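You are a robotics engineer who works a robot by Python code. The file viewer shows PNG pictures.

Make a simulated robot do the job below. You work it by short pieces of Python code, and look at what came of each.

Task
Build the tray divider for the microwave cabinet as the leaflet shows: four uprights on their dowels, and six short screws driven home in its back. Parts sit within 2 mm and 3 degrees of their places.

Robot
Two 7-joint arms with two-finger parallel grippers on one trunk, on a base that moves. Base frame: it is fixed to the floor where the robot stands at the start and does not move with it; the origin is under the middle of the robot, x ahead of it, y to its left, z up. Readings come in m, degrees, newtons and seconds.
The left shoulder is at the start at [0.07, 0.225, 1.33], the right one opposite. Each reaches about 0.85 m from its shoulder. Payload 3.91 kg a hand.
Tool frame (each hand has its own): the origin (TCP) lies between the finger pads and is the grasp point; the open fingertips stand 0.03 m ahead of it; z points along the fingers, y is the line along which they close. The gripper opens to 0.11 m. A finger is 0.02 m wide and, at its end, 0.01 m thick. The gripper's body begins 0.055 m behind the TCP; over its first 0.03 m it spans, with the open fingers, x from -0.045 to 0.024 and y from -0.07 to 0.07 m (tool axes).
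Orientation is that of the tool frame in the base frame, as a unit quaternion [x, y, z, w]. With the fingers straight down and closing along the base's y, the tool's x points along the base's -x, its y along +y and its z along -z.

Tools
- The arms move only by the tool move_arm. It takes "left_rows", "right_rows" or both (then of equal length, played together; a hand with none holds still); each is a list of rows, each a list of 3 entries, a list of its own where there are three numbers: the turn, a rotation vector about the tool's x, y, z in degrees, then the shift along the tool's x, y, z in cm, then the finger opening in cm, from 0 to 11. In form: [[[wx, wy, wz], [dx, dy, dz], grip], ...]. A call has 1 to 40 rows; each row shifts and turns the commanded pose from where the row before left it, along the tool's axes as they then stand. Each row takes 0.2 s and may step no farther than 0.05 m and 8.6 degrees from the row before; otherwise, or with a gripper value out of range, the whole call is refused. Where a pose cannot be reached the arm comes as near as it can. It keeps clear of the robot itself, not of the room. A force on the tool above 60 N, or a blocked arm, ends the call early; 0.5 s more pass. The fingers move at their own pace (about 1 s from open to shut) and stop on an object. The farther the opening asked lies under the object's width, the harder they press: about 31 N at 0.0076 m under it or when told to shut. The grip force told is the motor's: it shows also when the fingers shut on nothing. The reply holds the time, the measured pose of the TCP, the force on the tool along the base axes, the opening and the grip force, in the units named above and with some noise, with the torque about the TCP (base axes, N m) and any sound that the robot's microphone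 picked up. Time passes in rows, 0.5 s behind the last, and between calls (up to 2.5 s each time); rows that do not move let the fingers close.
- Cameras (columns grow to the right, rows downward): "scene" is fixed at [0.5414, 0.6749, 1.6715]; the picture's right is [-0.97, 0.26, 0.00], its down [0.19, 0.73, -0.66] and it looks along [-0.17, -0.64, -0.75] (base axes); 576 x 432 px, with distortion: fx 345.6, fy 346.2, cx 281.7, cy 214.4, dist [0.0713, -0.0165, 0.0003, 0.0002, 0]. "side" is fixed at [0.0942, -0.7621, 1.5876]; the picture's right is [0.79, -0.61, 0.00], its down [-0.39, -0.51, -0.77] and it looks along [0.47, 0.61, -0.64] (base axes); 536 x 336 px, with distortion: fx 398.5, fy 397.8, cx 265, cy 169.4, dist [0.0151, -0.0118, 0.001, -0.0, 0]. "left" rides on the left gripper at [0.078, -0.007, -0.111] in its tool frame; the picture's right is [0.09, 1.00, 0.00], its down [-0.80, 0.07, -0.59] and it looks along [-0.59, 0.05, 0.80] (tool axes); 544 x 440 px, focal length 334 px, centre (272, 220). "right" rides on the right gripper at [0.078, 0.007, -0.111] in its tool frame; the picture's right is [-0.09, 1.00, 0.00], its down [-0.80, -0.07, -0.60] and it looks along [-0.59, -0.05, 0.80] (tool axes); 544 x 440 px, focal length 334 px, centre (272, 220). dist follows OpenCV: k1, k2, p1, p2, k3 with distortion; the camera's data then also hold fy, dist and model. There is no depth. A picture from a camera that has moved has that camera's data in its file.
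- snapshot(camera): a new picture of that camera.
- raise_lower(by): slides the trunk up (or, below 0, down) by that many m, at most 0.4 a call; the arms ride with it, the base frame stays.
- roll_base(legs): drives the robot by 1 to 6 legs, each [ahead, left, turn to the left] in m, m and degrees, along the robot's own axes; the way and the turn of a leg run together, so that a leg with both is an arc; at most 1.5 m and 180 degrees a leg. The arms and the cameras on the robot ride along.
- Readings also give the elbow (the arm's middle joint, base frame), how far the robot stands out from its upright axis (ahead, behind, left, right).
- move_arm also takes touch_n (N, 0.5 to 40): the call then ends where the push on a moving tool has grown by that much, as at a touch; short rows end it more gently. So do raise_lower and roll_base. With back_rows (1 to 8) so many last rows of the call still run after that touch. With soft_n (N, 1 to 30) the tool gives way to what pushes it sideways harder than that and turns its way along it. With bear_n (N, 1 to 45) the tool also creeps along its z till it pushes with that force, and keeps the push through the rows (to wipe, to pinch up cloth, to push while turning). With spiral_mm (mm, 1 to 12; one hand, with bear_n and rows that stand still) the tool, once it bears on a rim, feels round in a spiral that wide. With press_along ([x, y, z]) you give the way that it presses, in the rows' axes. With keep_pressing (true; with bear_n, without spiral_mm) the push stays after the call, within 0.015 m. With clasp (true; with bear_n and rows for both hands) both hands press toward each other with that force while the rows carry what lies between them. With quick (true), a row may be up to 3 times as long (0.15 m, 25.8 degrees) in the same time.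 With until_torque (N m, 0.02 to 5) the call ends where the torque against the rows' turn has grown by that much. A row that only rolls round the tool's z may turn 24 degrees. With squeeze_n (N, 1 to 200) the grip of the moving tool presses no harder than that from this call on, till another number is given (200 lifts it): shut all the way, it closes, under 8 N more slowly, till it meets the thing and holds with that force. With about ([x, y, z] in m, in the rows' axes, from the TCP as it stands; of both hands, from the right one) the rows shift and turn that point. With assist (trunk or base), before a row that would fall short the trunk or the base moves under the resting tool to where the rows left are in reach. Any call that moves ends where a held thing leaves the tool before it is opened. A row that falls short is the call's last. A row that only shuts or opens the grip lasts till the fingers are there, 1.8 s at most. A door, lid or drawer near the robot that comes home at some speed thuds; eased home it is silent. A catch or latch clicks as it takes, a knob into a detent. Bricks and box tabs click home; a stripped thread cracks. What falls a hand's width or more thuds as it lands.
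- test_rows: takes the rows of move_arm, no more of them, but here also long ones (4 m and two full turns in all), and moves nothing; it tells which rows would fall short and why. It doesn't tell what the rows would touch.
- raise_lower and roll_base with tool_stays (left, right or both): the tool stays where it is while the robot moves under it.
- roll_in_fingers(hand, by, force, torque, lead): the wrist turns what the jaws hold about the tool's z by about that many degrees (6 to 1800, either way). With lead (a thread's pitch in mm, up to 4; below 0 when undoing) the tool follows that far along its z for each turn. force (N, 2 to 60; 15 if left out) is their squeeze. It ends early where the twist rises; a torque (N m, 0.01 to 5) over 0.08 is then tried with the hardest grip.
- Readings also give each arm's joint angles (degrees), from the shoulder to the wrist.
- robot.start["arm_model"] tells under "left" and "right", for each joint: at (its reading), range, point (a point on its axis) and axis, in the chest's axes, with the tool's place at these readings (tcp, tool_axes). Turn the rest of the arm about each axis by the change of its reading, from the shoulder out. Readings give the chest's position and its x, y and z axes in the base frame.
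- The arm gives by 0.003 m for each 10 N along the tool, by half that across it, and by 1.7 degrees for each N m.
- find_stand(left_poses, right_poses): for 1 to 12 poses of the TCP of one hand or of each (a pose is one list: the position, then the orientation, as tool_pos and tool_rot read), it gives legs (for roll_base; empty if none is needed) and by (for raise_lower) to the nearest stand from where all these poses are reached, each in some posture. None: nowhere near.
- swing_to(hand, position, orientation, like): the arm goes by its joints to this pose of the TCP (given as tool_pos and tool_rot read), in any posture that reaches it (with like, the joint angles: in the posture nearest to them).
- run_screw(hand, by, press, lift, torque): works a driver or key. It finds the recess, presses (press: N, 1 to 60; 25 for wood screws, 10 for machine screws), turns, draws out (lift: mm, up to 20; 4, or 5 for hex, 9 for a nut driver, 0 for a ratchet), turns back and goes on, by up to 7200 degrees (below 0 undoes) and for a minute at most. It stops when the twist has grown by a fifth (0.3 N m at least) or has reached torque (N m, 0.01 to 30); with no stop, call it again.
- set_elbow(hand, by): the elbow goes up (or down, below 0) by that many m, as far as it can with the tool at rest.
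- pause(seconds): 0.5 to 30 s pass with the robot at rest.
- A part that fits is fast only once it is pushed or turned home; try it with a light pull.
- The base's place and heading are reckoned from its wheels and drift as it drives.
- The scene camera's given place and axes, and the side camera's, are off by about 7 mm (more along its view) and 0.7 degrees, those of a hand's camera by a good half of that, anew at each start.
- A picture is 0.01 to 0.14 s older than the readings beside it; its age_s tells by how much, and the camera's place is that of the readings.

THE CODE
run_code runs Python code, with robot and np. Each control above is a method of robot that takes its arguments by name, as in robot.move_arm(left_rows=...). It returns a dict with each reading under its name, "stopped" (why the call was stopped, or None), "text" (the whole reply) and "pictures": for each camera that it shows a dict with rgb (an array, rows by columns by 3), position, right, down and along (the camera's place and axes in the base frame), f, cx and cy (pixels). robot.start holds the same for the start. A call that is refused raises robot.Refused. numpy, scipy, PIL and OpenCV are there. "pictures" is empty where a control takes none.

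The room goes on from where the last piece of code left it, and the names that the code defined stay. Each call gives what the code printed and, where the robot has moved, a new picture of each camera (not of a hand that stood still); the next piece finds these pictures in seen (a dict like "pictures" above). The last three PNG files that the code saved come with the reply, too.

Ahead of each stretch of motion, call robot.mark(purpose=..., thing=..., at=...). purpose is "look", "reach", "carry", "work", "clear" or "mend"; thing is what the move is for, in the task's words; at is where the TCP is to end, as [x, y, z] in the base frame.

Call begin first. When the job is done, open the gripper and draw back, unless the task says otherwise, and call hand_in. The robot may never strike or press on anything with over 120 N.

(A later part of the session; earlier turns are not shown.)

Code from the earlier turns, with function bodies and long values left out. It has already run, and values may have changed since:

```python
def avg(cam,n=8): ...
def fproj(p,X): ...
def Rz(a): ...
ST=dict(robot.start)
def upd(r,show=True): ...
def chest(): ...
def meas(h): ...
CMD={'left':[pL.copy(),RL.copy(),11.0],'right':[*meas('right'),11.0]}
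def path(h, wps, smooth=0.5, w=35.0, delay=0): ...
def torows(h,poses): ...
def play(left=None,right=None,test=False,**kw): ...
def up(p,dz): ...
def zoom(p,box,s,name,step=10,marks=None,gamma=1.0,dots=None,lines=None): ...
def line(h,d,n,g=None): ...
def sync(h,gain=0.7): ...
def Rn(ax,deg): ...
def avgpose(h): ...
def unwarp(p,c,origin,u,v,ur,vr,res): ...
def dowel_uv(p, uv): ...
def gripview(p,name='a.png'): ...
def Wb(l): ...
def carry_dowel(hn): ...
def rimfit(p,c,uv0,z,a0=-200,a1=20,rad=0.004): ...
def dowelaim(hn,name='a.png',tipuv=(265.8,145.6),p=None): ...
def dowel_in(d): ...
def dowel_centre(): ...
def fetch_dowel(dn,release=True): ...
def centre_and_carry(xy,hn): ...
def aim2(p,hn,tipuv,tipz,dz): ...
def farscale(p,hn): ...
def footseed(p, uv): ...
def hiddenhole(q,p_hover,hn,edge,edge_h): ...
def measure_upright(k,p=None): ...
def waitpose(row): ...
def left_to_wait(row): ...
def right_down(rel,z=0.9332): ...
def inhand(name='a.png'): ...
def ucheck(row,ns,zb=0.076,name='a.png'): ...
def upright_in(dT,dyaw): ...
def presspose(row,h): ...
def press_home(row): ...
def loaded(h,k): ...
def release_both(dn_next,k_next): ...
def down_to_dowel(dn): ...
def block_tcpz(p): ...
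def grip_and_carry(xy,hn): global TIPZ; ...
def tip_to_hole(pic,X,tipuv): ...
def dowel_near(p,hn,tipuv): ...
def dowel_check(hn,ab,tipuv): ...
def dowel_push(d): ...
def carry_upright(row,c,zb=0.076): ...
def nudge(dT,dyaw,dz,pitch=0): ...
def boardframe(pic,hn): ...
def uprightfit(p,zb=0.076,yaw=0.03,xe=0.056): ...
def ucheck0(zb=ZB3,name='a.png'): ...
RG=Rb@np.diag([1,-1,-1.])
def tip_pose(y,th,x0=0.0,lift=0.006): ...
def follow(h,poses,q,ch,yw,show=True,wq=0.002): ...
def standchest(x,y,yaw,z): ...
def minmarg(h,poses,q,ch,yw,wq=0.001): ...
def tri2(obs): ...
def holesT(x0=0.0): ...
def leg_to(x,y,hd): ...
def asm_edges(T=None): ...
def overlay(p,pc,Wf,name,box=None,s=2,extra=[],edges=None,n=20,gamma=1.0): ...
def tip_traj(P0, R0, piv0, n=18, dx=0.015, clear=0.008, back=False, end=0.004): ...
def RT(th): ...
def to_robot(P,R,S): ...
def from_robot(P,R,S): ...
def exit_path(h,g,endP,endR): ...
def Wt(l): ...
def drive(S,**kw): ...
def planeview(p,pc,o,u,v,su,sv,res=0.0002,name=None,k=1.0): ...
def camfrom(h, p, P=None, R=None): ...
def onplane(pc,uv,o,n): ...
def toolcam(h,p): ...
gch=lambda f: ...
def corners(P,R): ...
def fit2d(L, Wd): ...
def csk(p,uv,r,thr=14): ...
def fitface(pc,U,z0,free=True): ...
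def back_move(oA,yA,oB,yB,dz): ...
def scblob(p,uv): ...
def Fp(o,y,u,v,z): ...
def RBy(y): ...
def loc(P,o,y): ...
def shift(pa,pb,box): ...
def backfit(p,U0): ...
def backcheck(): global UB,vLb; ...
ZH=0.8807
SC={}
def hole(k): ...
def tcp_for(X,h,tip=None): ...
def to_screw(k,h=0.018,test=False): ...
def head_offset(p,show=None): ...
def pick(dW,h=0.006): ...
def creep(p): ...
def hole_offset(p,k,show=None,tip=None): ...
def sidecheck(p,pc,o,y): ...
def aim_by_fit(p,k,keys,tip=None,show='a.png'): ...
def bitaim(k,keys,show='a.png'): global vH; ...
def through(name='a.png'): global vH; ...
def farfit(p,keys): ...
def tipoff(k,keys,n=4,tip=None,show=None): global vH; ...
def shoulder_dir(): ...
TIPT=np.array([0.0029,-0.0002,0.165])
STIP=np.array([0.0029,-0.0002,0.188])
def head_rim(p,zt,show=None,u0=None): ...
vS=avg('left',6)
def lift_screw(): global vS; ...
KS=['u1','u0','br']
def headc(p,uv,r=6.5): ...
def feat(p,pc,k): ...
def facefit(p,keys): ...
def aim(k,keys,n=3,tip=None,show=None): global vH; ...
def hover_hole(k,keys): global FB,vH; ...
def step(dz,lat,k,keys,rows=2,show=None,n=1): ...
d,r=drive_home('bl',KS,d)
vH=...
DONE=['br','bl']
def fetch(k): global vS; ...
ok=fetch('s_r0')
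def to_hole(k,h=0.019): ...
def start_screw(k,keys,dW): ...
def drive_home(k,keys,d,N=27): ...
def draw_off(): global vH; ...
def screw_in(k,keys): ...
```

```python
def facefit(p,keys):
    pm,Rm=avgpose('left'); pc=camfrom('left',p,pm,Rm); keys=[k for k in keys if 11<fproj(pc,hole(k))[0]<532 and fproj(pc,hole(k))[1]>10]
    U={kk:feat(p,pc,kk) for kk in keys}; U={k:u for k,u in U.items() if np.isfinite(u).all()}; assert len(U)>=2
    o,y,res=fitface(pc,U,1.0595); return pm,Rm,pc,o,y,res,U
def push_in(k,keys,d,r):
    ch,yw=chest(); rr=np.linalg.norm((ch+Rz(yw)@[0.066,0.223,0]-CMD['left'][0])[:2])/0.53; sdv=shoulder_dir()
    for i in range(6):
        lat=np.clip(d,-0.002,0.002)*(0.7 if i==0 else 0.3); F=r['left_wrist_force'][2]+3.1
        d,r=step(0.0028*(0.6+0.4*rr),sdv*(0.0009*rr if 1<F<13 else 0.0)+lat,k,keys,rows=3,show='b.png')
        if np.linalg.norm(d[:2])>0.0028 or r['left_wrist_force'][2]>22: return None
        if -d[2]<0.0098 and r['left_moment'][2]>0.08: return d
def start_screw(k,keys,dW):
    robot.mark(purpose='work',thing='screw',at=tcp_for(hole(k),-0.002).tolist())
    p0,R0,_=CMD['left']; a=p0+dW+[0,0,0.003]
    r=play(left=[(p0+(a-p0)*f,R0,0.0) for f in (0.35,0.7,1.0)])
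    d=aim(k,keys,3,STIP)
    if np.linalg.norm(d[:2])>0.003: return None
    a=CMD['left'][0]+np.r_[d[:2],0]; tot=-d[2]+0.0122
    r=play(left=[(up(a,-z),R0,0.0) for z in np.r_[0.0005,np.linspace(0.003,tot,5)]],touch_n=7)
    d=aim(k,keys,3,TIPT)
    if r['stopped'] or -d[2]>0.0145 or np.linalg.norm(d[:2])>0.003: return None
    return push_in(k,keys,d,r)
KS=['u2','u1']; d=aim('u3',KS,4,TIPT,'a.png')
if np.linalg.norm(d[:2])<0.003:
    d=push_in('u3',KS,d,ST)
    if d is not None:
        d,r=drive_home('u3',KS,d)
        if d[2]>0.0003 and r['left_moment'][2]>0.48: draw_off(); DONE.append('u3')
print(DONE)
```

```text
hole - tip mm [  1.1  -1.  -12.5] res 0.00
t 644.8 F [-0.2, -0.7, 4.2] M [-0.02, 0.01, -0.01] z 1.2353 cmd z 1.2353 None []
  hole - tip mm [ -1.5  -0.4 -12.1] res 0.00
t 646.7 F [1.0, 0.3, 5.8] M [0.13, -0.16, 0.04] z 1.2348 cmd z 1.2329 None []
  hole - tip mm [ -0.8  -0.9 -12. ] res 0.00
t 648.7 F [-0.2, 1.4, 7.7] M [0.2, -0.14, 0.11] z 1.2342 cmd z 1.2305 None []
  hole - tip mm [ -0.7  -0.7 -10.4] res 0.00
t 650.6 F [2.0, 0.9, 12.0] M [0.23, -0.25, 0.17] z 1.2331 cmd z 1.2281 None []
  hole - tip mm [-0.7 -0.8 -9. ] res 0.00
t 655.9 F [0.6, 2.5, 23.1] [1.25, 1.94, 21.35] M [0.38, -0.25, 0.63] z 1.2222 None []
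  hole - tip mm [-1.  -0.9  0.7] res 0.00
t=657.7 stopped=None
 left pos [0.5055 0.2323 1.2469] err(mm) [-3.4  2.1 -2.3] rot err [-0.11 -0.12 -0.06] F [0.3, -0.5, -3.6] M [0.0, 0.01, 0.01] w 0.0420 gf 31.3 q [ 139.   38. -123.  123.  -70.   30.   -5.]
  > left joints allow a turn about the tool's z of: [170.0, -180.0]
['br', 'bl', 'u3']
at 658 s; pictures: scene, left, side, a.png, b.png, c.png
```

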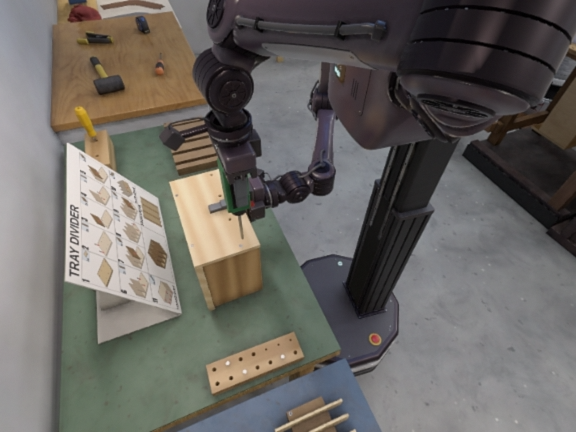

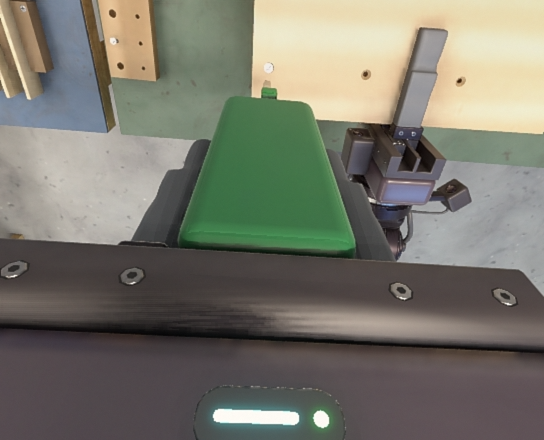

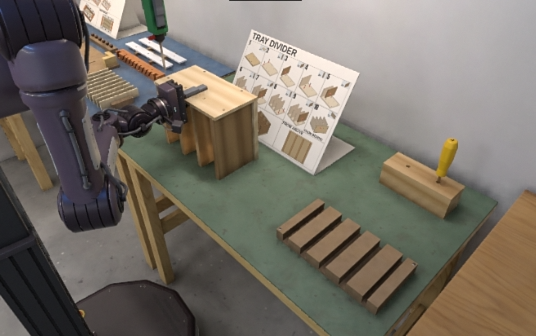

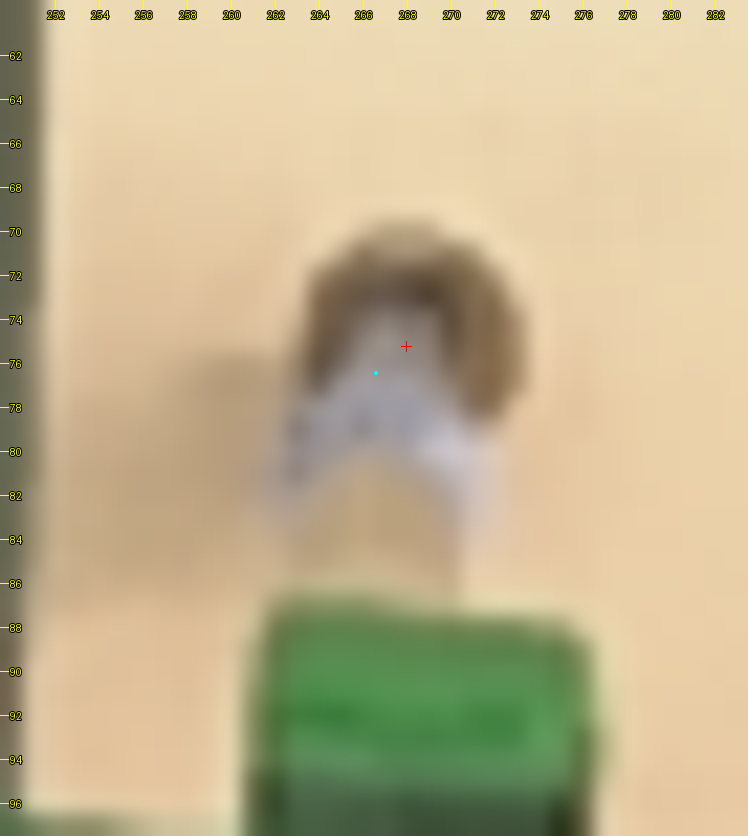

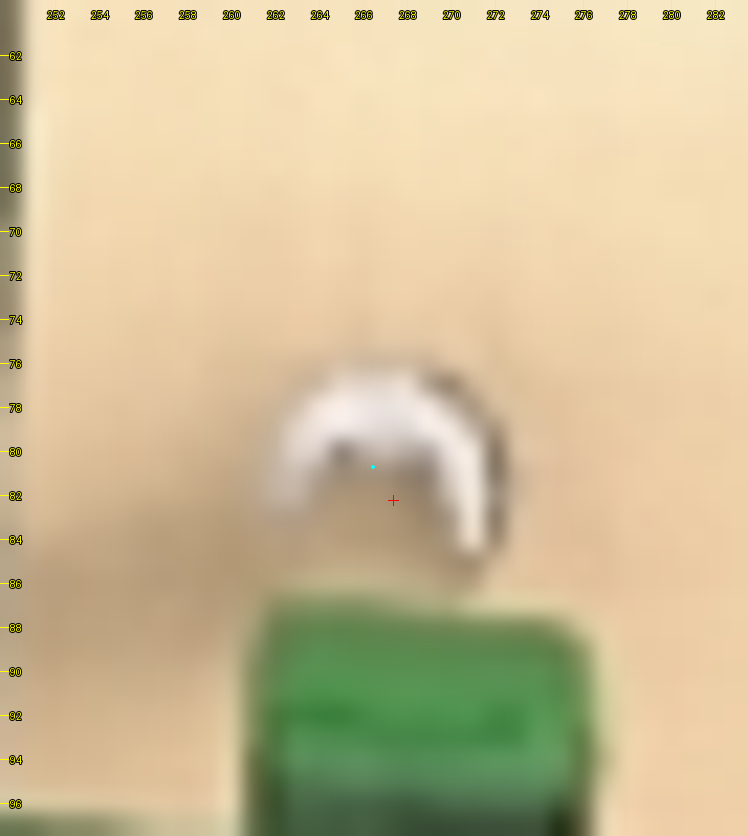

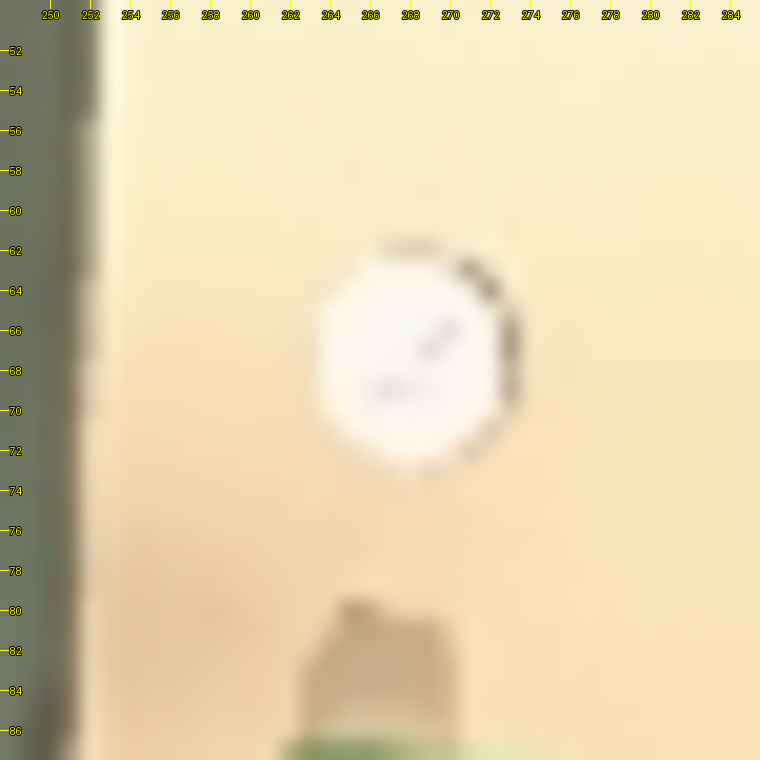

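```python
ok=fetch('s_l1'); print(ok)
if ok: print(screw_in('u2',['u3','u1','u0']))
print(DONE)
```

```text
13 rows; every row is in reach
t=660.7 stopped=None
 left pos [0.4697 0.4175 1.06  ] err(mm) [-0.8 -2.6 -1.7] rot err [ 0.    0.   -0.06] F [-0.2, -0.3, -2.7] M [-0.01, 0.04, 0.01] w 0.0420 gf 31.3 q [ 112.   78. -129.  121.  -72.   -5.  -43.]
  > left joints allow a turn about the tool's z of: [130.0, -210.0]
  head px [262.6  72.9] score 23 head - tip (tool mm) [ 1.9 -3.4 14.9]
t=662.4 stopped=None
 left pos [0.4717 0.4234 1.0494] err(mm) [-0.3 -0.3  0.1] rot err [ 0.    0.   -0.06] F [-0.2, 0.1, -3.3] M [0.0, -0.01, 0.02] w 0.0420 gf 31.1 q [ 108.   78. -127.  119.  -71.   -6.  -45.]
  > left joints allow a turn about the tool's z of: [130.0, -210.0]
  head px [266.9  80.5] score 23 head - tip (tool mm) [-1.   0.4  4.3]
t=663.9 stopped=None
 left pos [0.4696 0.421  1.0458] err(mm) [-1.4 -2.1  5. ] rot err [ 0.01 -0.11 -0.06] F [1.0, -1.3, -0.6] M [0.01, 0.01, -0.02] w 0.0420 gf 30.7 q [ 107.   77. -127.  119.  -70.   -6.  -45.]
  > left joints allow a turn about the tool's z of: [130.0, -210.0]
  head px [266.8  81.5] score 22 head - tip (tool mm) [-0.3  0.3 -2. ]
  z 1.0448
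False
['br', 'bl', 'u3']
at 664 s; pictures: scene, left, side, a.png
```

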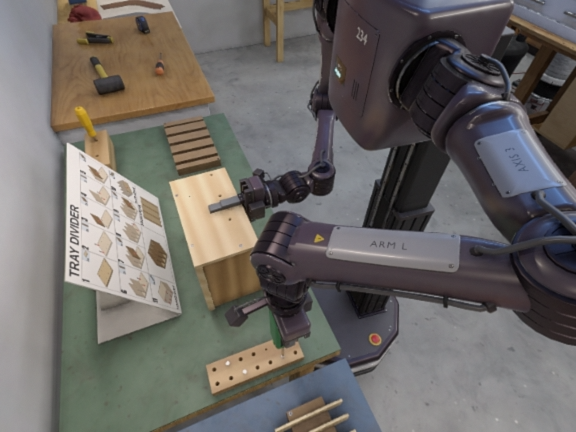

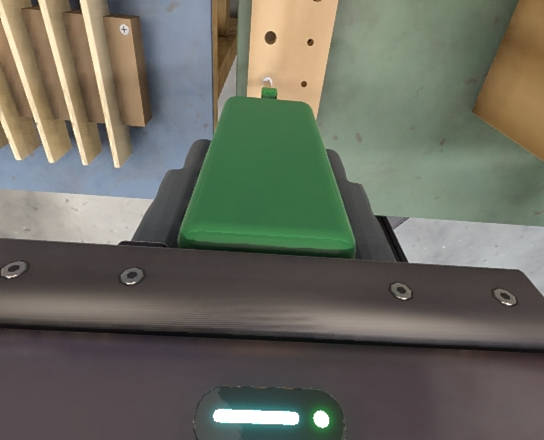

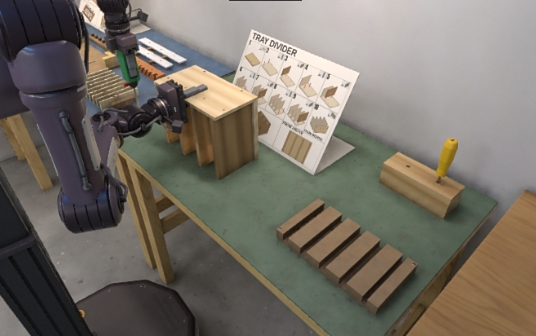

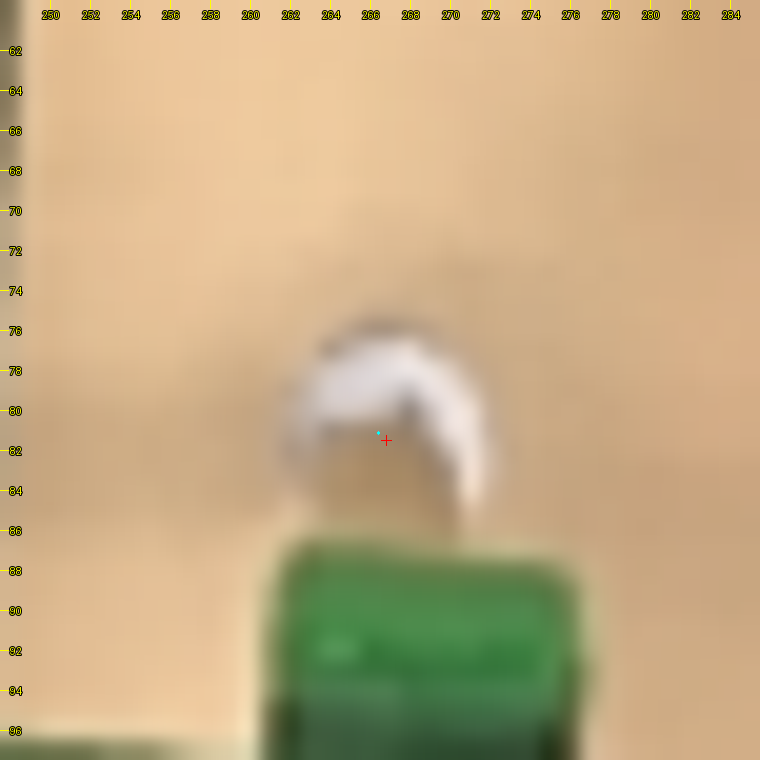

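```python
r=play(left=line('left',[0.0003,-0.0003,-0.0018],2))
if r['left_wrist_force'][2]>1 and lift_screw(): print(screw_in('u2',['u3','u1','u0']))
print(DONE)
```

```text
t=665.0 stopped=None
 left pos [0.4711 0.4211 1.0425] err(mm) [-0.2 -1.7  3.5] rot err [ 0.01 -0.11  0.05] F [-0.1, -0.3, 7.1] M [0.03, 0.02, 0.06] w 0.0420 gf 30.8 q [ 107.   77. -127.  119.  -70.   -7.  -45.]
  > left joints allow a turn about the tool's z of: [130.0, -210.0]
t=666.7 stopped=None
 left pos [0.4708 0.4215 1.0648] err(mm) [-0.5 -1.3 -0.2] rot err [-0.12  0.11  0.05] F [-0.6, 0.3, -2.8] M [0.02, -0.01, -0.04] w 0.0420 gf 31.3 q [ 109.   79. -125.  120.  -74.   -5.  -44.]
  > left joints allow a turn about the tool's z of: [130.0, -210.0]
  head px [266.8  81.1] score 20 head - tip (tool mm) [ 0.   0.3 -2. ]
18 rows; every row is in reach
t=670.6 stopped=None
 left pos [0.5217 0.1486 1.2677] err(mm) [ 0.7 -1.2  1.2] rot err [-0.12  0.11  0.05] F [-0.6, 0.6, -2.4] M [0.04, 0.01, 0.0] w 0.0420 gf 30.8 q [ 136.   24. -116.  113.  -69.   36.    2.]
  > left joints allow a turn about the tool's z of: [190.0, -170.0]
fit [0.5278 0.1102 1.0591] yaw 6.23 res 0.02 rim-fit [ 0. -0.  0.] dark-fit [-0.1 -0.2 -2.5] hole - point [ -0.6   2.1 -21. ]
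t=671.5 stopped=None
 left pos [0.5209 0.1506 1.2508] err(mm) [ 0.5 -1.3  2.3] rot err [-0.01  0.11  0.05] F [-0.4, -0.3, -3.0] M [0.03, 0.02, -0.03] w 0.0420 gf 31.3 q [ 134.   24. -118.  114.  -66.   33.    3.]
  > left joints allow a turn about the tool's z of: [190.0, -170.0]
  hole - tip mm [-0.3  0.4 -3. ] res 0.06
t=673.0 stopped=None
 left pos [0.5222 0.1501 1.2357] err(mm) [ 2.  -2.2  2.3] rot err [-0.12  0.11  0.05] F [-0.9, 0.2, -2.6] M [0.01, -0.01, 0.01] w 0.0420 gf 30.9 q [ 132.   24. -118.  114.  -66.   31.    4.]
  > left joints allow a turn about the tool's z of: [190.0, -170.0]
  hole - tip mm [ -0.4   0.  -11.8] res 0.01
t 673.9 F [-0.4, -0.2, 7.8] M [0.01, 0.06, 0.07] z 1.2358 cmd z 1.2309 None []
  hole - tip mm [ -0.7  -0.9 -11.4] res 0.11
t 675.7 F [-0.2, 0.8, 7.3] M [0.13, -0.04, 0.11] z 1.2352 cmd z 1.2284 None []
  hole - tip mm [ -0.5  -0.9 -10.1] res 0.08
t 677.7 F [0.4, 1.6, 10.3] M [0.21, -0.11, 0.11] z 1.2337 cmd z 1.2259 None []
  hole - tip mm [-0.6 -0.9 -8.7] res 0.05
t 682.9 F [-1.2, 2.3, 21.0] [0.18, 1.6, 21.21] M [0.25, -0.06, 0.56] z 1.2219 None []
  hole - tip mm [-0.5 -0.8  1.5] res 0.11
t=684.5 stopped=None
 left pos [0.5163 0.1511 1.247 ] err(mm) [-4.1  0.1 -1.9] rot err [-0.01  0.11 -0.06] F [0.6, -1.2, -2.2] M [-0.03, 0.01, 0.04] w 0.0420 gf 31.1 q [ 133.   24. -116.  115.  -67.   32.    4.]
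  > left joints allow a turn about the tool's z of: [190.0, -170.0]
True
['br', 'bl', 'u3', 'u2']
at 685 s; pictures: scene, left, side, a.png, b.png, c.png
```

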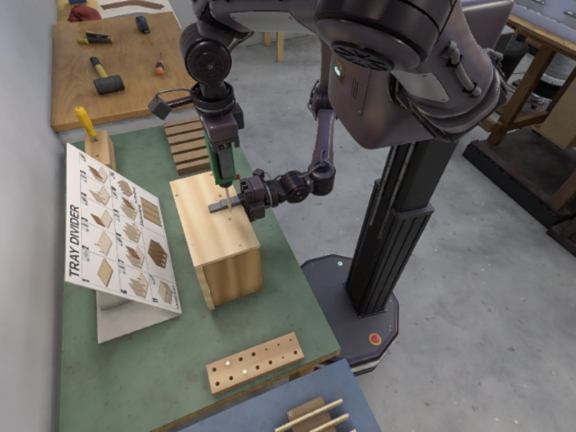

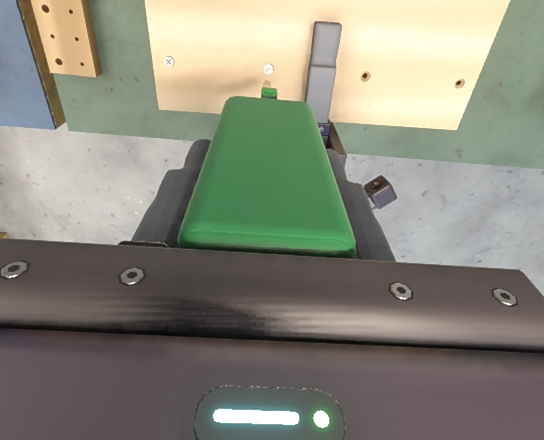

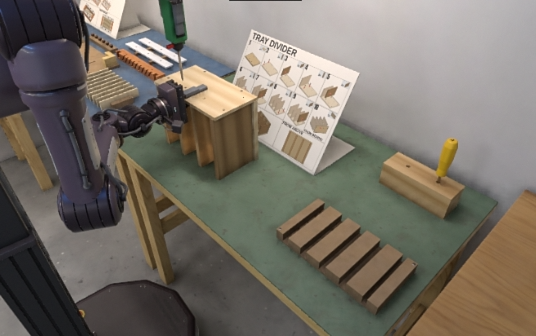

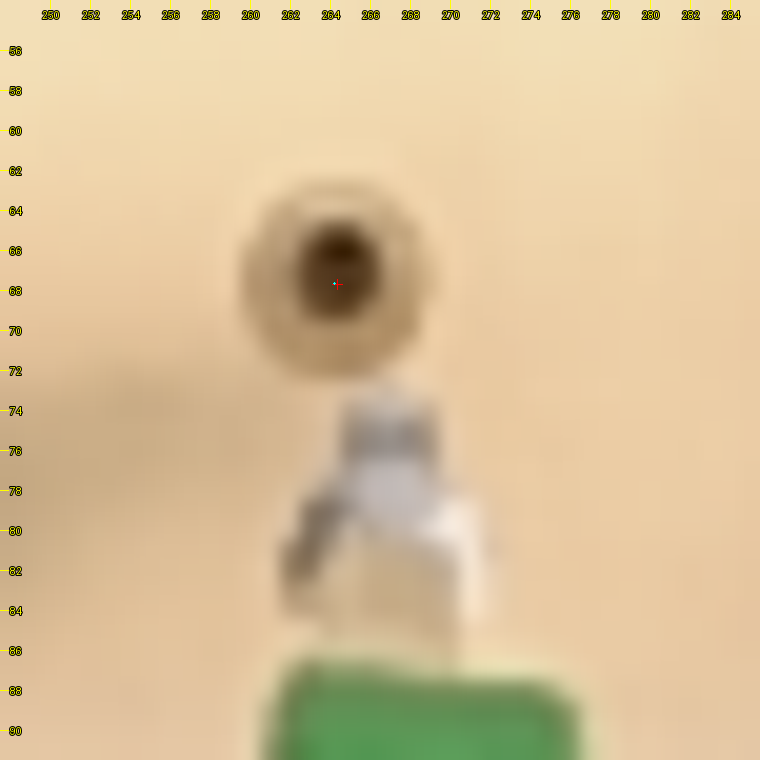

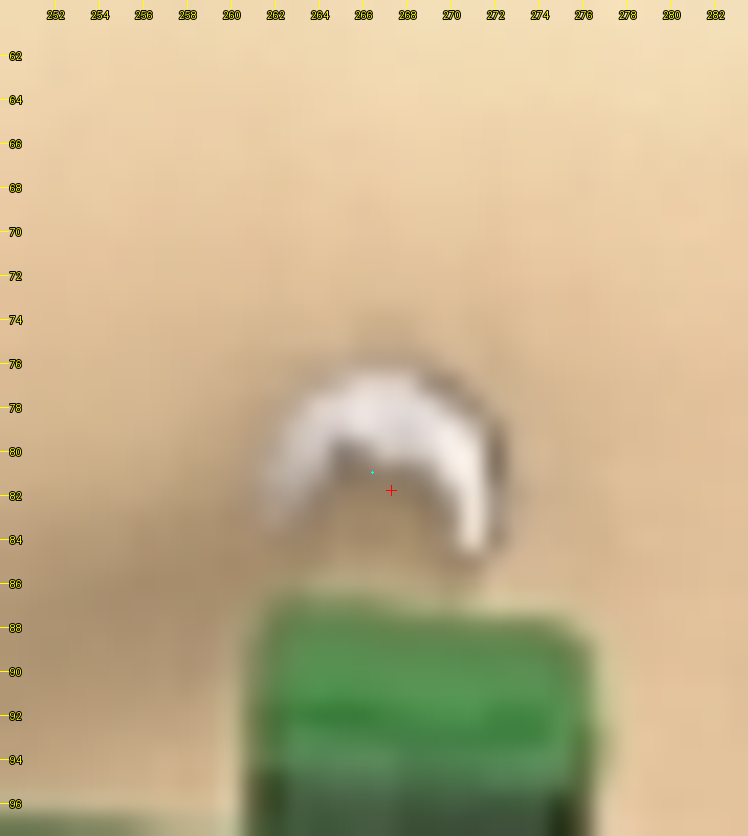

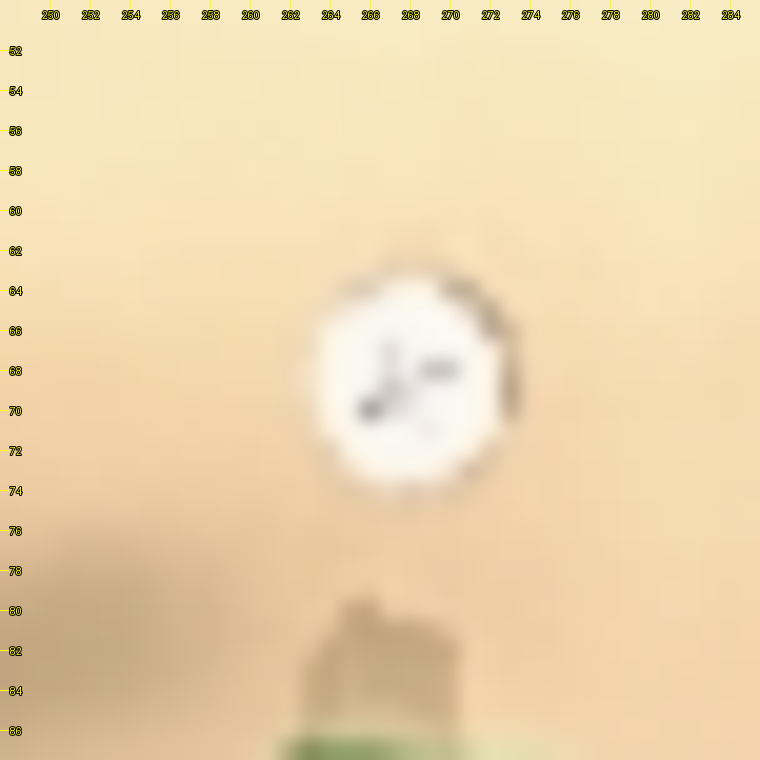

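```python
def fetch(k):
    global vS
    r=to_screw(k,0.016)
    if r is None or r['stopped']: return False
    vS=avg('left',6); dW=head_rim(vS,avgpose('left')[0][2]-ZH,'a.png')
    if np.linalg.norm(dW[:2])>0.0052: return False
    r=play(left=line('left',dW+[0,0,0.0025],3))
    vS=avg('left',6); dW=head_rim(vS,avgpose('left')[0][2]-ZH,'a.png')
    if np.linalg.norm(dW[:2])>0.003: return False
    robot.mark(purpose='work',thing='screw',at=up(CMD['left'][0],dW[2]-0.002).tolist())
    p0,R0,_=CMD['left']; a=p0+np.r_[dW[:2]*1.1,0]; tot=-dW[2]+0.0045
    r=play(left=[(a,R0,0.0)]+[(up(a,-z),R0,0.0) for z in np.linspace(0.0012,tot,5)])
    vS=avg('left',2); d=head_rim(vS,0.163,'a.png')
    if np.linalg.norm(d[:2])>0.0012: return False
    if r['left_wrist_force'][2]<2.5: r=play(left=line('left',[0,0,-0.0015],2))
    if r['left_wrist_force'][2]<1: return False
    return lift_screw()
oK=np.array([0.5279,0.1102,1.0595]); yK=6.3
ok=fetch('s_l4'); print(ok)
if ok: print(screw_in('u1',['u3','u2','u0']))
print(DONE)
```

```text
15 rows; every row is in reach
t=688.1 stopped=None
 left pos [0.5607 0.428  1.0605] err(mm) [ 0.   0.4 -1.2] rot err [-0.01  0.11 -0.06] F [0.1, 1.0, -3.9] M [0.01, 0.02, -0.01] w 0.0420 gf 31.3 q [ 109.   62. -128.  102.  -68.    4.  -47.]
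  > left joints allow a turn about the tool's z of: [130.0, -220.0]
  head px [264.6  78.3] score 26 head - tip (tool mm) [-2.  -1.5 14.5]
t=689.2 stopped=None
 left pos [0.5569 0.4295 1.0502] err(mm) [-1.7  0.6  0.5] rot err [-0.01  0.11 -0.06] F [-0.6, -0.7, -3.4] M [0.01, 0.0, -0.02] w 0.0420 gf 31.6 q [ 108.   62. -129.  101.  -66.    4.  -47.]
  > left joints allow a turn about the tool's z of: [130.0, -220.0]
  head px [266.7  79.1] score 25 head - tip (tool mm) [-0.1  0.2  4.9]
t=690.7 stopped=None
 left pos [0.5589 0.4286 1.0433] err(mm) [ 0.5 -0.1  3. ] rot err [ 0.13 -0.22  0.05] F [0.7, -0.5, 2.7] M [-0.01, -0.03, 0.02] w 0.0420 gf 30.4 q [ 104.   63. -125.  100.  -66.    2.  -48.]
  > left joints allow a turn about the tool's z of: [130.0, -220.0]
  head px [266.6  81.5] score 24 head - tip (tool mm) [-0.3  0.2 -2. ]
t=693.1 stopped=None
 left pos [0.5597 0.4286 1.0675] err(mm) [ 1.3 -0.1  1.2] rot err [-0.01  0.11 -0.06] F [-0.8, -0.7, -3.1] M [0.0, 0.04, -0.01] w 0.0420 gf 30.9 q [ 106.   64. -124.  102.  -70.    3.  -48.]
  > left joints allow a turn about the tool's z of: [130.0, -220.0]
  head px [266.8  81.5] score 17 head - tip (tool mm) [-0.3  0.3 -2. ]
True
18 rows; every row is in reach
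t=697.3 stopped=None
 left pos [0.5313 0.067  1.2651] err(mm) [ 1.8 -2.5 -1.4] rot err [-0.01  0.11 -0.06] F [0.5, -0.6, -3.4] M [0.01, 0.02, 0.0] w 0.0420 gf 30.6 q [ 131.   10. -112.  101.  -69.   37.    6.]
  > left joints allow a turn about the tool's z of: [200.0, -170.0]
fit [0.5279 0.1104 1.0591] yaw 6.09 res 0.11 rim-fit [-0.2 -0.   0. ] dark-fit [-0.2 -0.1 -2.5] hole - point [ -3.1   2.6 -18.2]
t=698.3 stopped=None
 left pos [0.5296 0.0715 1.2513] err(mm) [ 3.2 -0.5  0. ] rot err [-0.01  0.11 -0.06] F [0.8, -0.2, -3.0] M [-0.02, -0.04, 0.0] w 0.0420 gf 31.6 q [ 129.   11. -112.  103.  -68.   34.    7.]
  > left joints allow a turn about the tool's z of: [200.0, -170.0]
  hole - tip mm [ 0.4 -1.8 -4.3] res 0.07
t=699.9 stopped=None
 left pos [0.5289 0.0686 1.2365] err(mm) [ 2.2 -1.7  1.7] rot err [ 0.14 -0.45  0.05] F [1.2, -0.1, 2.3] M [-0.03, -0.23, 0.02] w 0.0420 gf 31.1 q [ 128.   10. -112.  103.  -67.   32.    8.]
  > left joints allow a turn about the tool's z of: [200.0, -170.0]
  hole - tip mm [ -0.3   0.4 -12.2] res 0.05
t 700.6 F [1.7, -0.5, 4.6] M [0.03, -0.3, 0.05] z 1.2365 cmd z 1.2322 None []
  hole - tip mm [  0.3  -0.5 -11.8] res 0.09
t 702.7 F [2.6, -0.1, 7.3] M [-0.03, -0.42, 0.11] z 1.2344 cmd z 1.2297 None []
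  hole - tip mm [ -0.3  -0.7 -10.7] res 0.07
t 704.6 F [2.9, 0.2, 10.5] M [0.06, -0.46, 0.16] z 1.2337 cmd z 1.2271 None []
  hole - tip mm [-0.4 -0.7 -8.9] res 0.07
t 709.7 F [1.9, 0.8, 23.9] [2.69, 0.71, 21.05] M [0.16, -0.54, 0.59] z 1.2223 None []
  hole - tip mm [-0.5 -0.6  1.5] res 0.02
t=710.9 stopped=None
 left pos [0.5248 0.0716 1.247 ] err(mm) [-1.4  2.1 -2.3] rot err [0.11 0.12 0.17] F [-0.3, -0.3, -3.3] M [-0.01, 0.02, -0.03] w 0.0420 gf 31.1 q [ 128.   11. -111.  104.  -69.   33.    8.]
  > left joints allow a turn about the tool's z of: [200.0, -170.0]
True
['br', 'bl', 'u3', 'u2', 'u1']
at 711 s; pictures: scene, left, side, a.png, b.png, c.png
```

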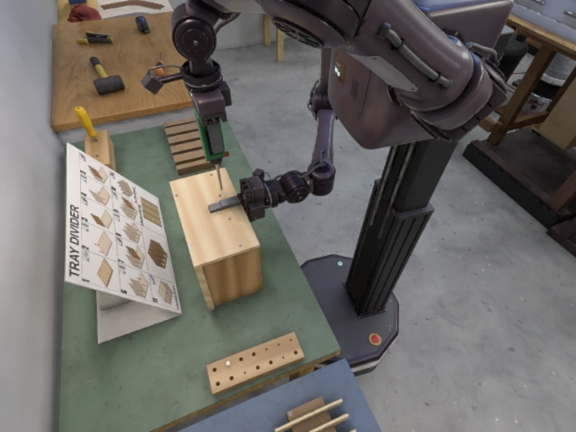

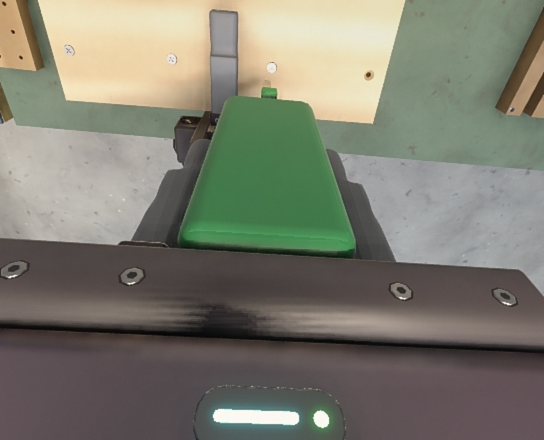

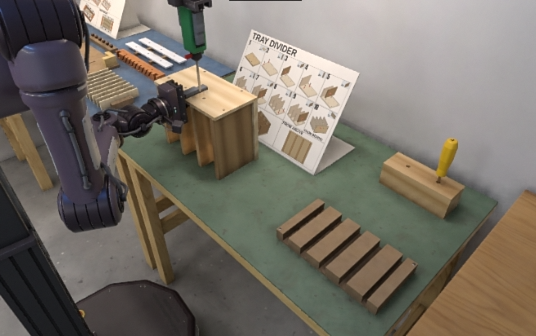

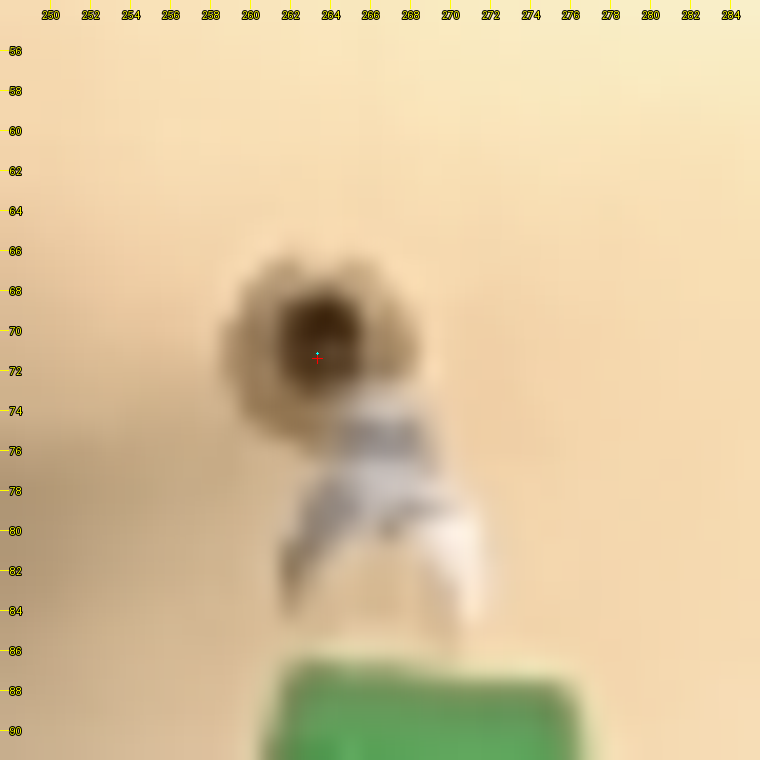

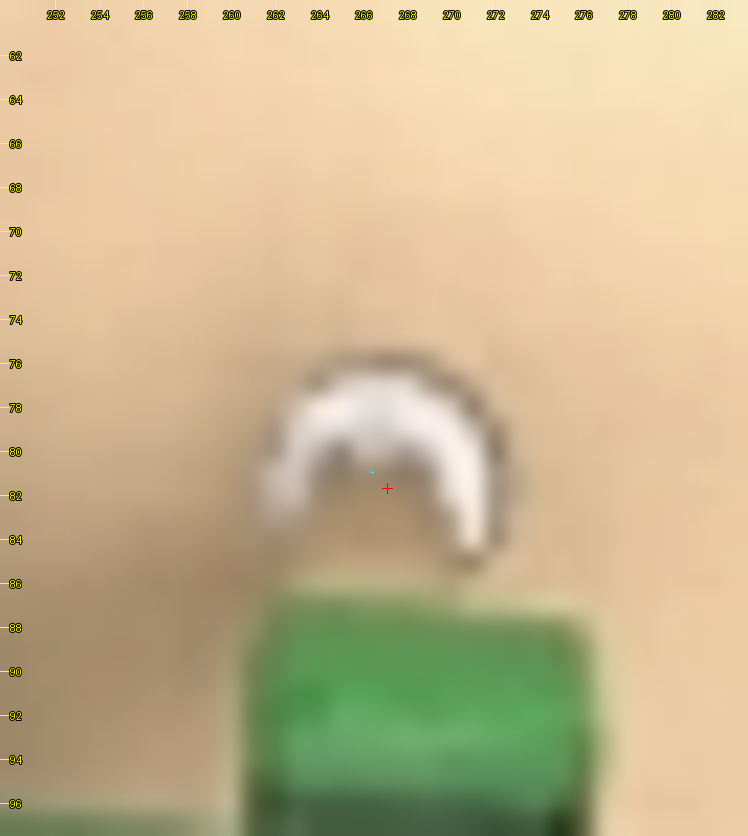

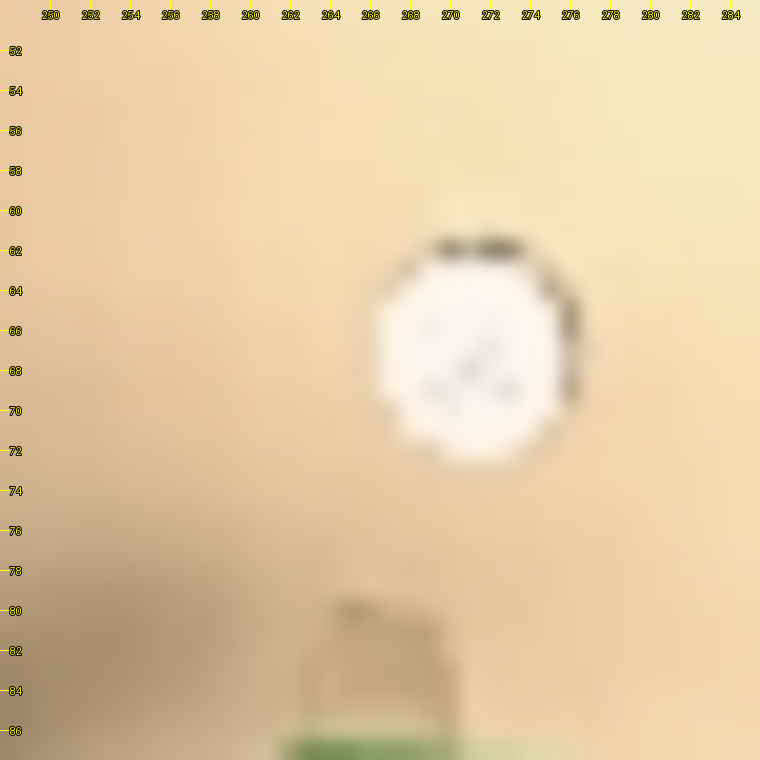

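```python
ok=fetch('s_r5'); print(ok)
if ok: print(screw_in('u0',['u3','u2','u1']))
print(DONE)
```

```text
17 rows; every row is in reach
t=714.6 stopped=None
 left pos [0.5901 0.4024 1.0602] err(mm) [-2.6  0.2 -1.5] rot err [ 0.01 -0.11  0.17] F [-0.3, 0.0, -2.4] M [-0.02, -0.01, 0.03] w 0.0420 gf 30.8 q [ 107.   55. -127.   97.  -66.    7.  -44.]
  > left joints allow a turn about the tool's z of: [130.0, -220.0]
  head px [265.   76.7] score 26 head - tip (tool mm) [-0.9 -1.2 14.9]
t=715.7 stopped=None
 left pos [0.5906 0.4017 1.0486] err(mm) [-1.1 -1.6 -0.7] rot err [ 0.01 -0.11  0.17] F [0.6, -0.3, -2.9] M [-0.01, 0.03, -0.02] w 0.0420 gf 31.2 q [ 105.   54. -127.   96.  -64.    6.  -44.]
  > left joints allow a turn about the tool's z of: [130.0, -220.0]
  head px [265.1  81.5] score 21 head - tip (tool mm) [-1.6 -1.   2.8]
t=717.3 stopped=None
 left pos [0.5903 0.4028 1.0436] err(mm) [ 0.4 -1.4  1.6] rot err [ 0.01 -0.23  0.17] F [-0.2, 0.2, 3.9] M [-0.03, -0.01, 0.0] w 0.0420 gf 30.5 q [ 100.   56. -122.   95.  -66.    4.  -46.]
  > left joints allow a turn about the tool's z of: [130.0, -220.0]
  head px [266.8  81.7] score 23 head - tip (tool mm) [-0.4  0.3 -2. ]
t=719.6 stopped=None
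 left pos [0.5888 0.4021 1.067 ] err(mm) [-1.1 -2.1 -1. ] rot err [ 0.01 -0.11  0.05] F [0.0, 0.2, -3.5] M [-0.01, 0.04, 0.0] w 0.0420 gf 31.2 q [ 103.   57. -121.   97.  -70.    5.  -45.]
  > left joints allow a turn about the tool's z of: [130.0, -220.0]
  head px [266.8  81.5] score 18 head - tip (tool mm) [-0.3  0.3 -2. ]
True
21 rows; every row is in reach
t=724.1 stopped=None
 left pos [ 0.5368 -0.0131  1.2657] err(mm) [-1.6 -2.1 -0.8] rot err [0.11 0.01 0.17] F [0.7, 0.1, -3.6] M [0.0, 0.01, -0.06] w 0.0420 gf 31.4 q [ 130.   -5. -110.   86.  -68.   40.    8.]
  > left joints allow a turn about the tool's z of: [170.0, -170.0]
fit [0.5284 0.1104 1.0582] yaw 5.93 res 0.0 rim-fit [ 0.6 -0.   0. ] dark-fit [ 0.5 -0.1 -2.5] hole - point [  0.5   2.2 -19.6]
t=725.0 stopped=None
 left pos [ 0.5382 -0.0108  1.2493] err(mm) [-0.6 -2.  -0.6] rot err [ 0.01 -0.11  0.05] F [0.1, 0.6, -2.4] M [-0.03, 0.03, -0.01] w 0.0420 gf 31.2 q [ 128.   -4. -111.   88.  -67.   38.    9.]
  > left joints allow a turn about the tool's z of: [160.0, -170.0]
  hole - tip mm [ 0.8 -0.5 -3.6] res 0.00
t=726.6 stopped=None
 left pos [ 0.5381 -0.0125  1.2375] err(mm) [-1.5 -3.2  3.4] rot err [-0.09 -0.46  0.17] F [0.2, 0.0, 3.8] M [-0.06, -0.09, -0.01] w 0.0420 gf 30.4 q [ 126.   -5. -112.   88.  -66.   36.    9.]
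  > left joints allow a turn about the tool's z of: [140.0, -170.0]
  hole - tip mm [ -1.    0.9 -13.3] res 0.00
t 727.4 F [1.3, -0.3, 7.1] M [0.03, -0.34, 0.08] z 1.2366 cmd z 1.2314 None []
  hole - tip mm [ -2.7  -1.6 -11.3] res 0.00
False
['br', 'bl', 'u3', 'u2', 'u1']
at 728 s; pictures: scene, left, side, a.png, b.png
```

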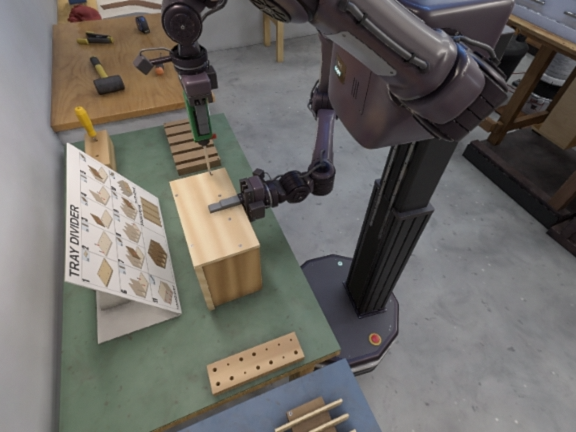

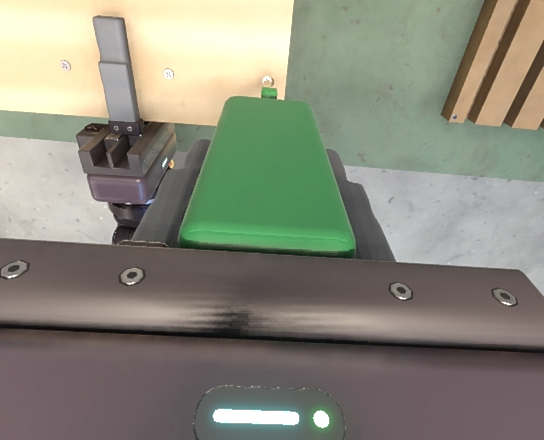

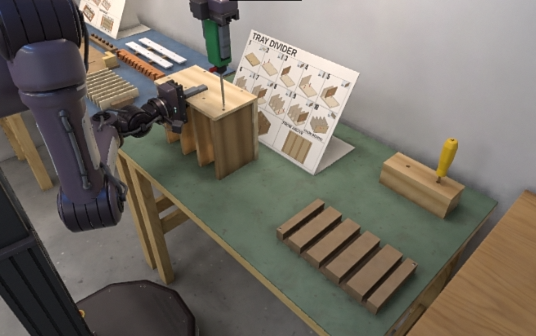

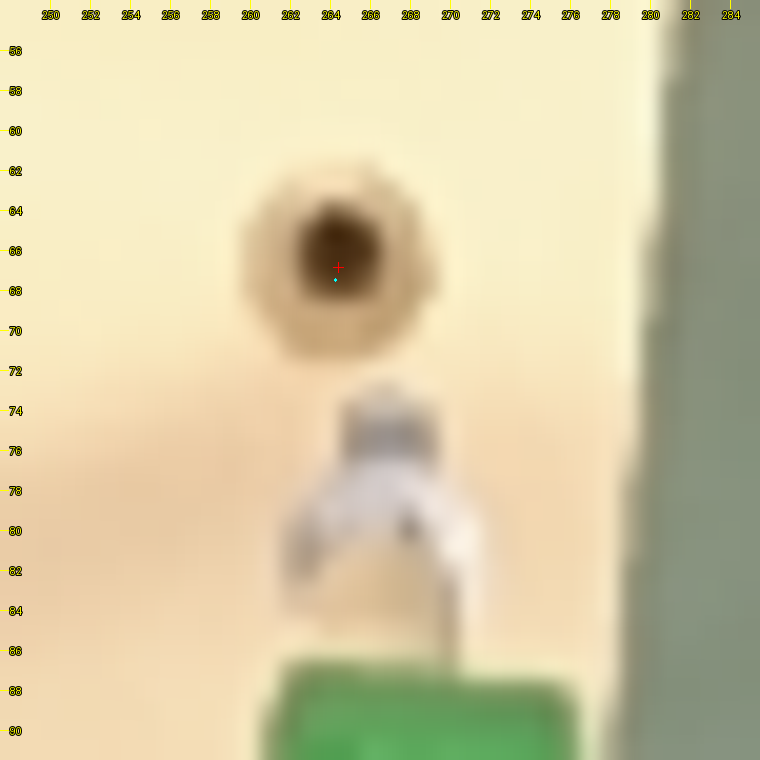

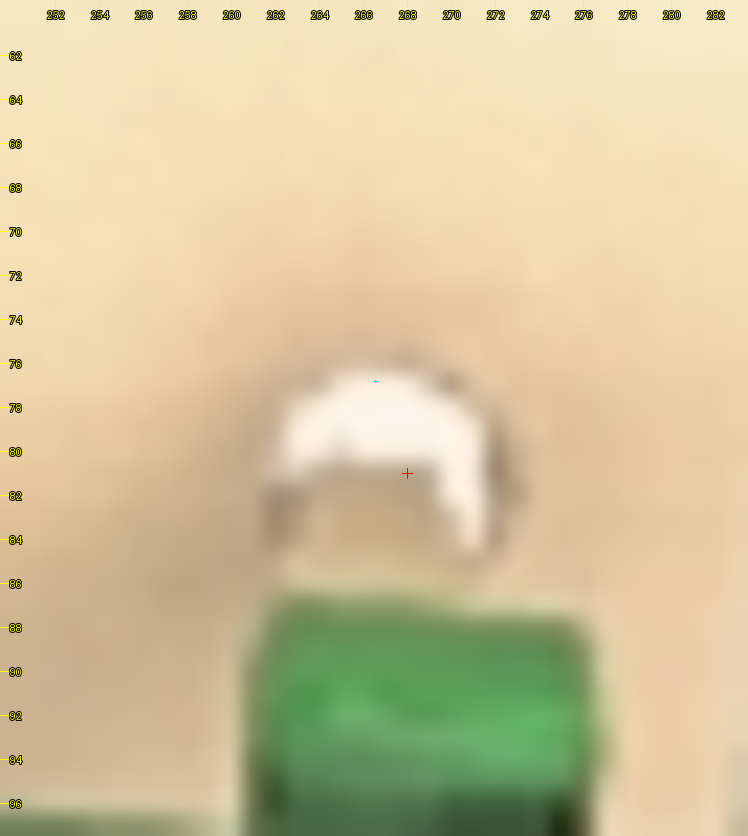

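```python
d=aim('u0',['u2','u1'],3,TIPT,'b.png')
print(d)
print(CMD)
```

```text
  hole - tip mm [ -3.   -2.3 -13.2] res 0.00
[-0.003  -0.0023 -0.0132]
{'left': [array([ 0.5383, -0.0082,  1.2314]), array([[ 0.9955,  0.095 ,  0.    ],
       [ 0.095 , -0.9955,  0.    ],
       [ 0.    ,  0.    , -1.    ]]), 0.0], 'right': [array([0.5344, 0.1069, 1.056 ]), array([[ 0.1168,  0.0009,  0.9932],
       [-0.9932,  0.0011,  0.1168],
       [-0.0009, -1.    ,  0.0011]]), 0.0]}
at 731 s; pictures: b.png
```

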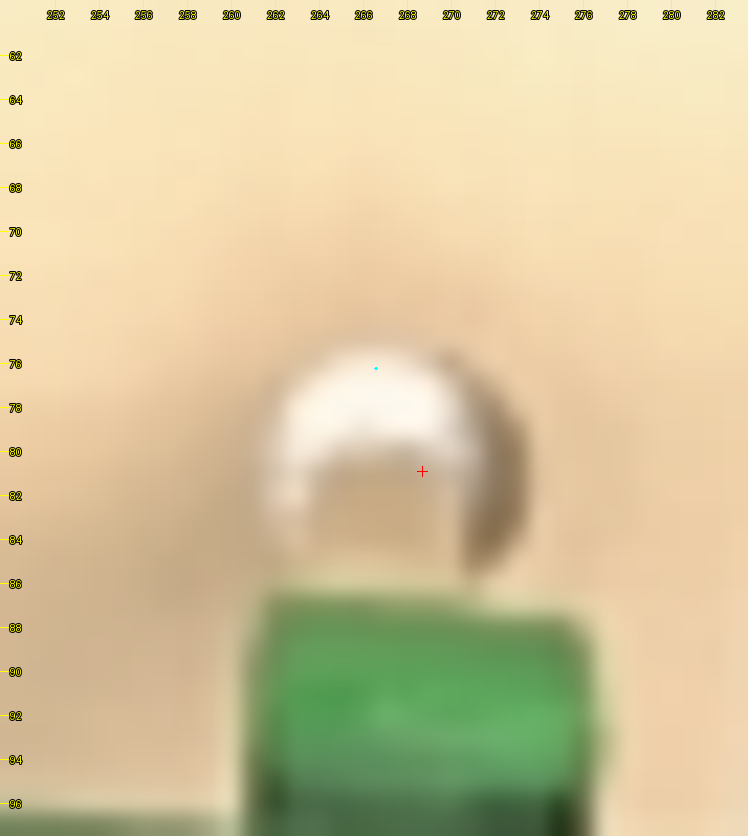

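```python
keys=['u2','u1']
robot.mark(purpose='work',thing='screw',at=(CMD['left'][0]+[-0.002,-0.0015,-0.011]).tolist())
d,r=step(0.0003,np.array([-0.0024,-0.0017,0]),'u0',keys,rows=3,show='b.png',n=3)
```

```text
t 732.3 F [3.3, 2.3, 15.4] M [0.48, -0.56, 0.01] z 1.2375 cmd z 1.2311 None []
  hole - tip mm [  0.6  -0.6 -10.1] res 0.00
at 734 s; pictures: scene, left, side, b.png
```

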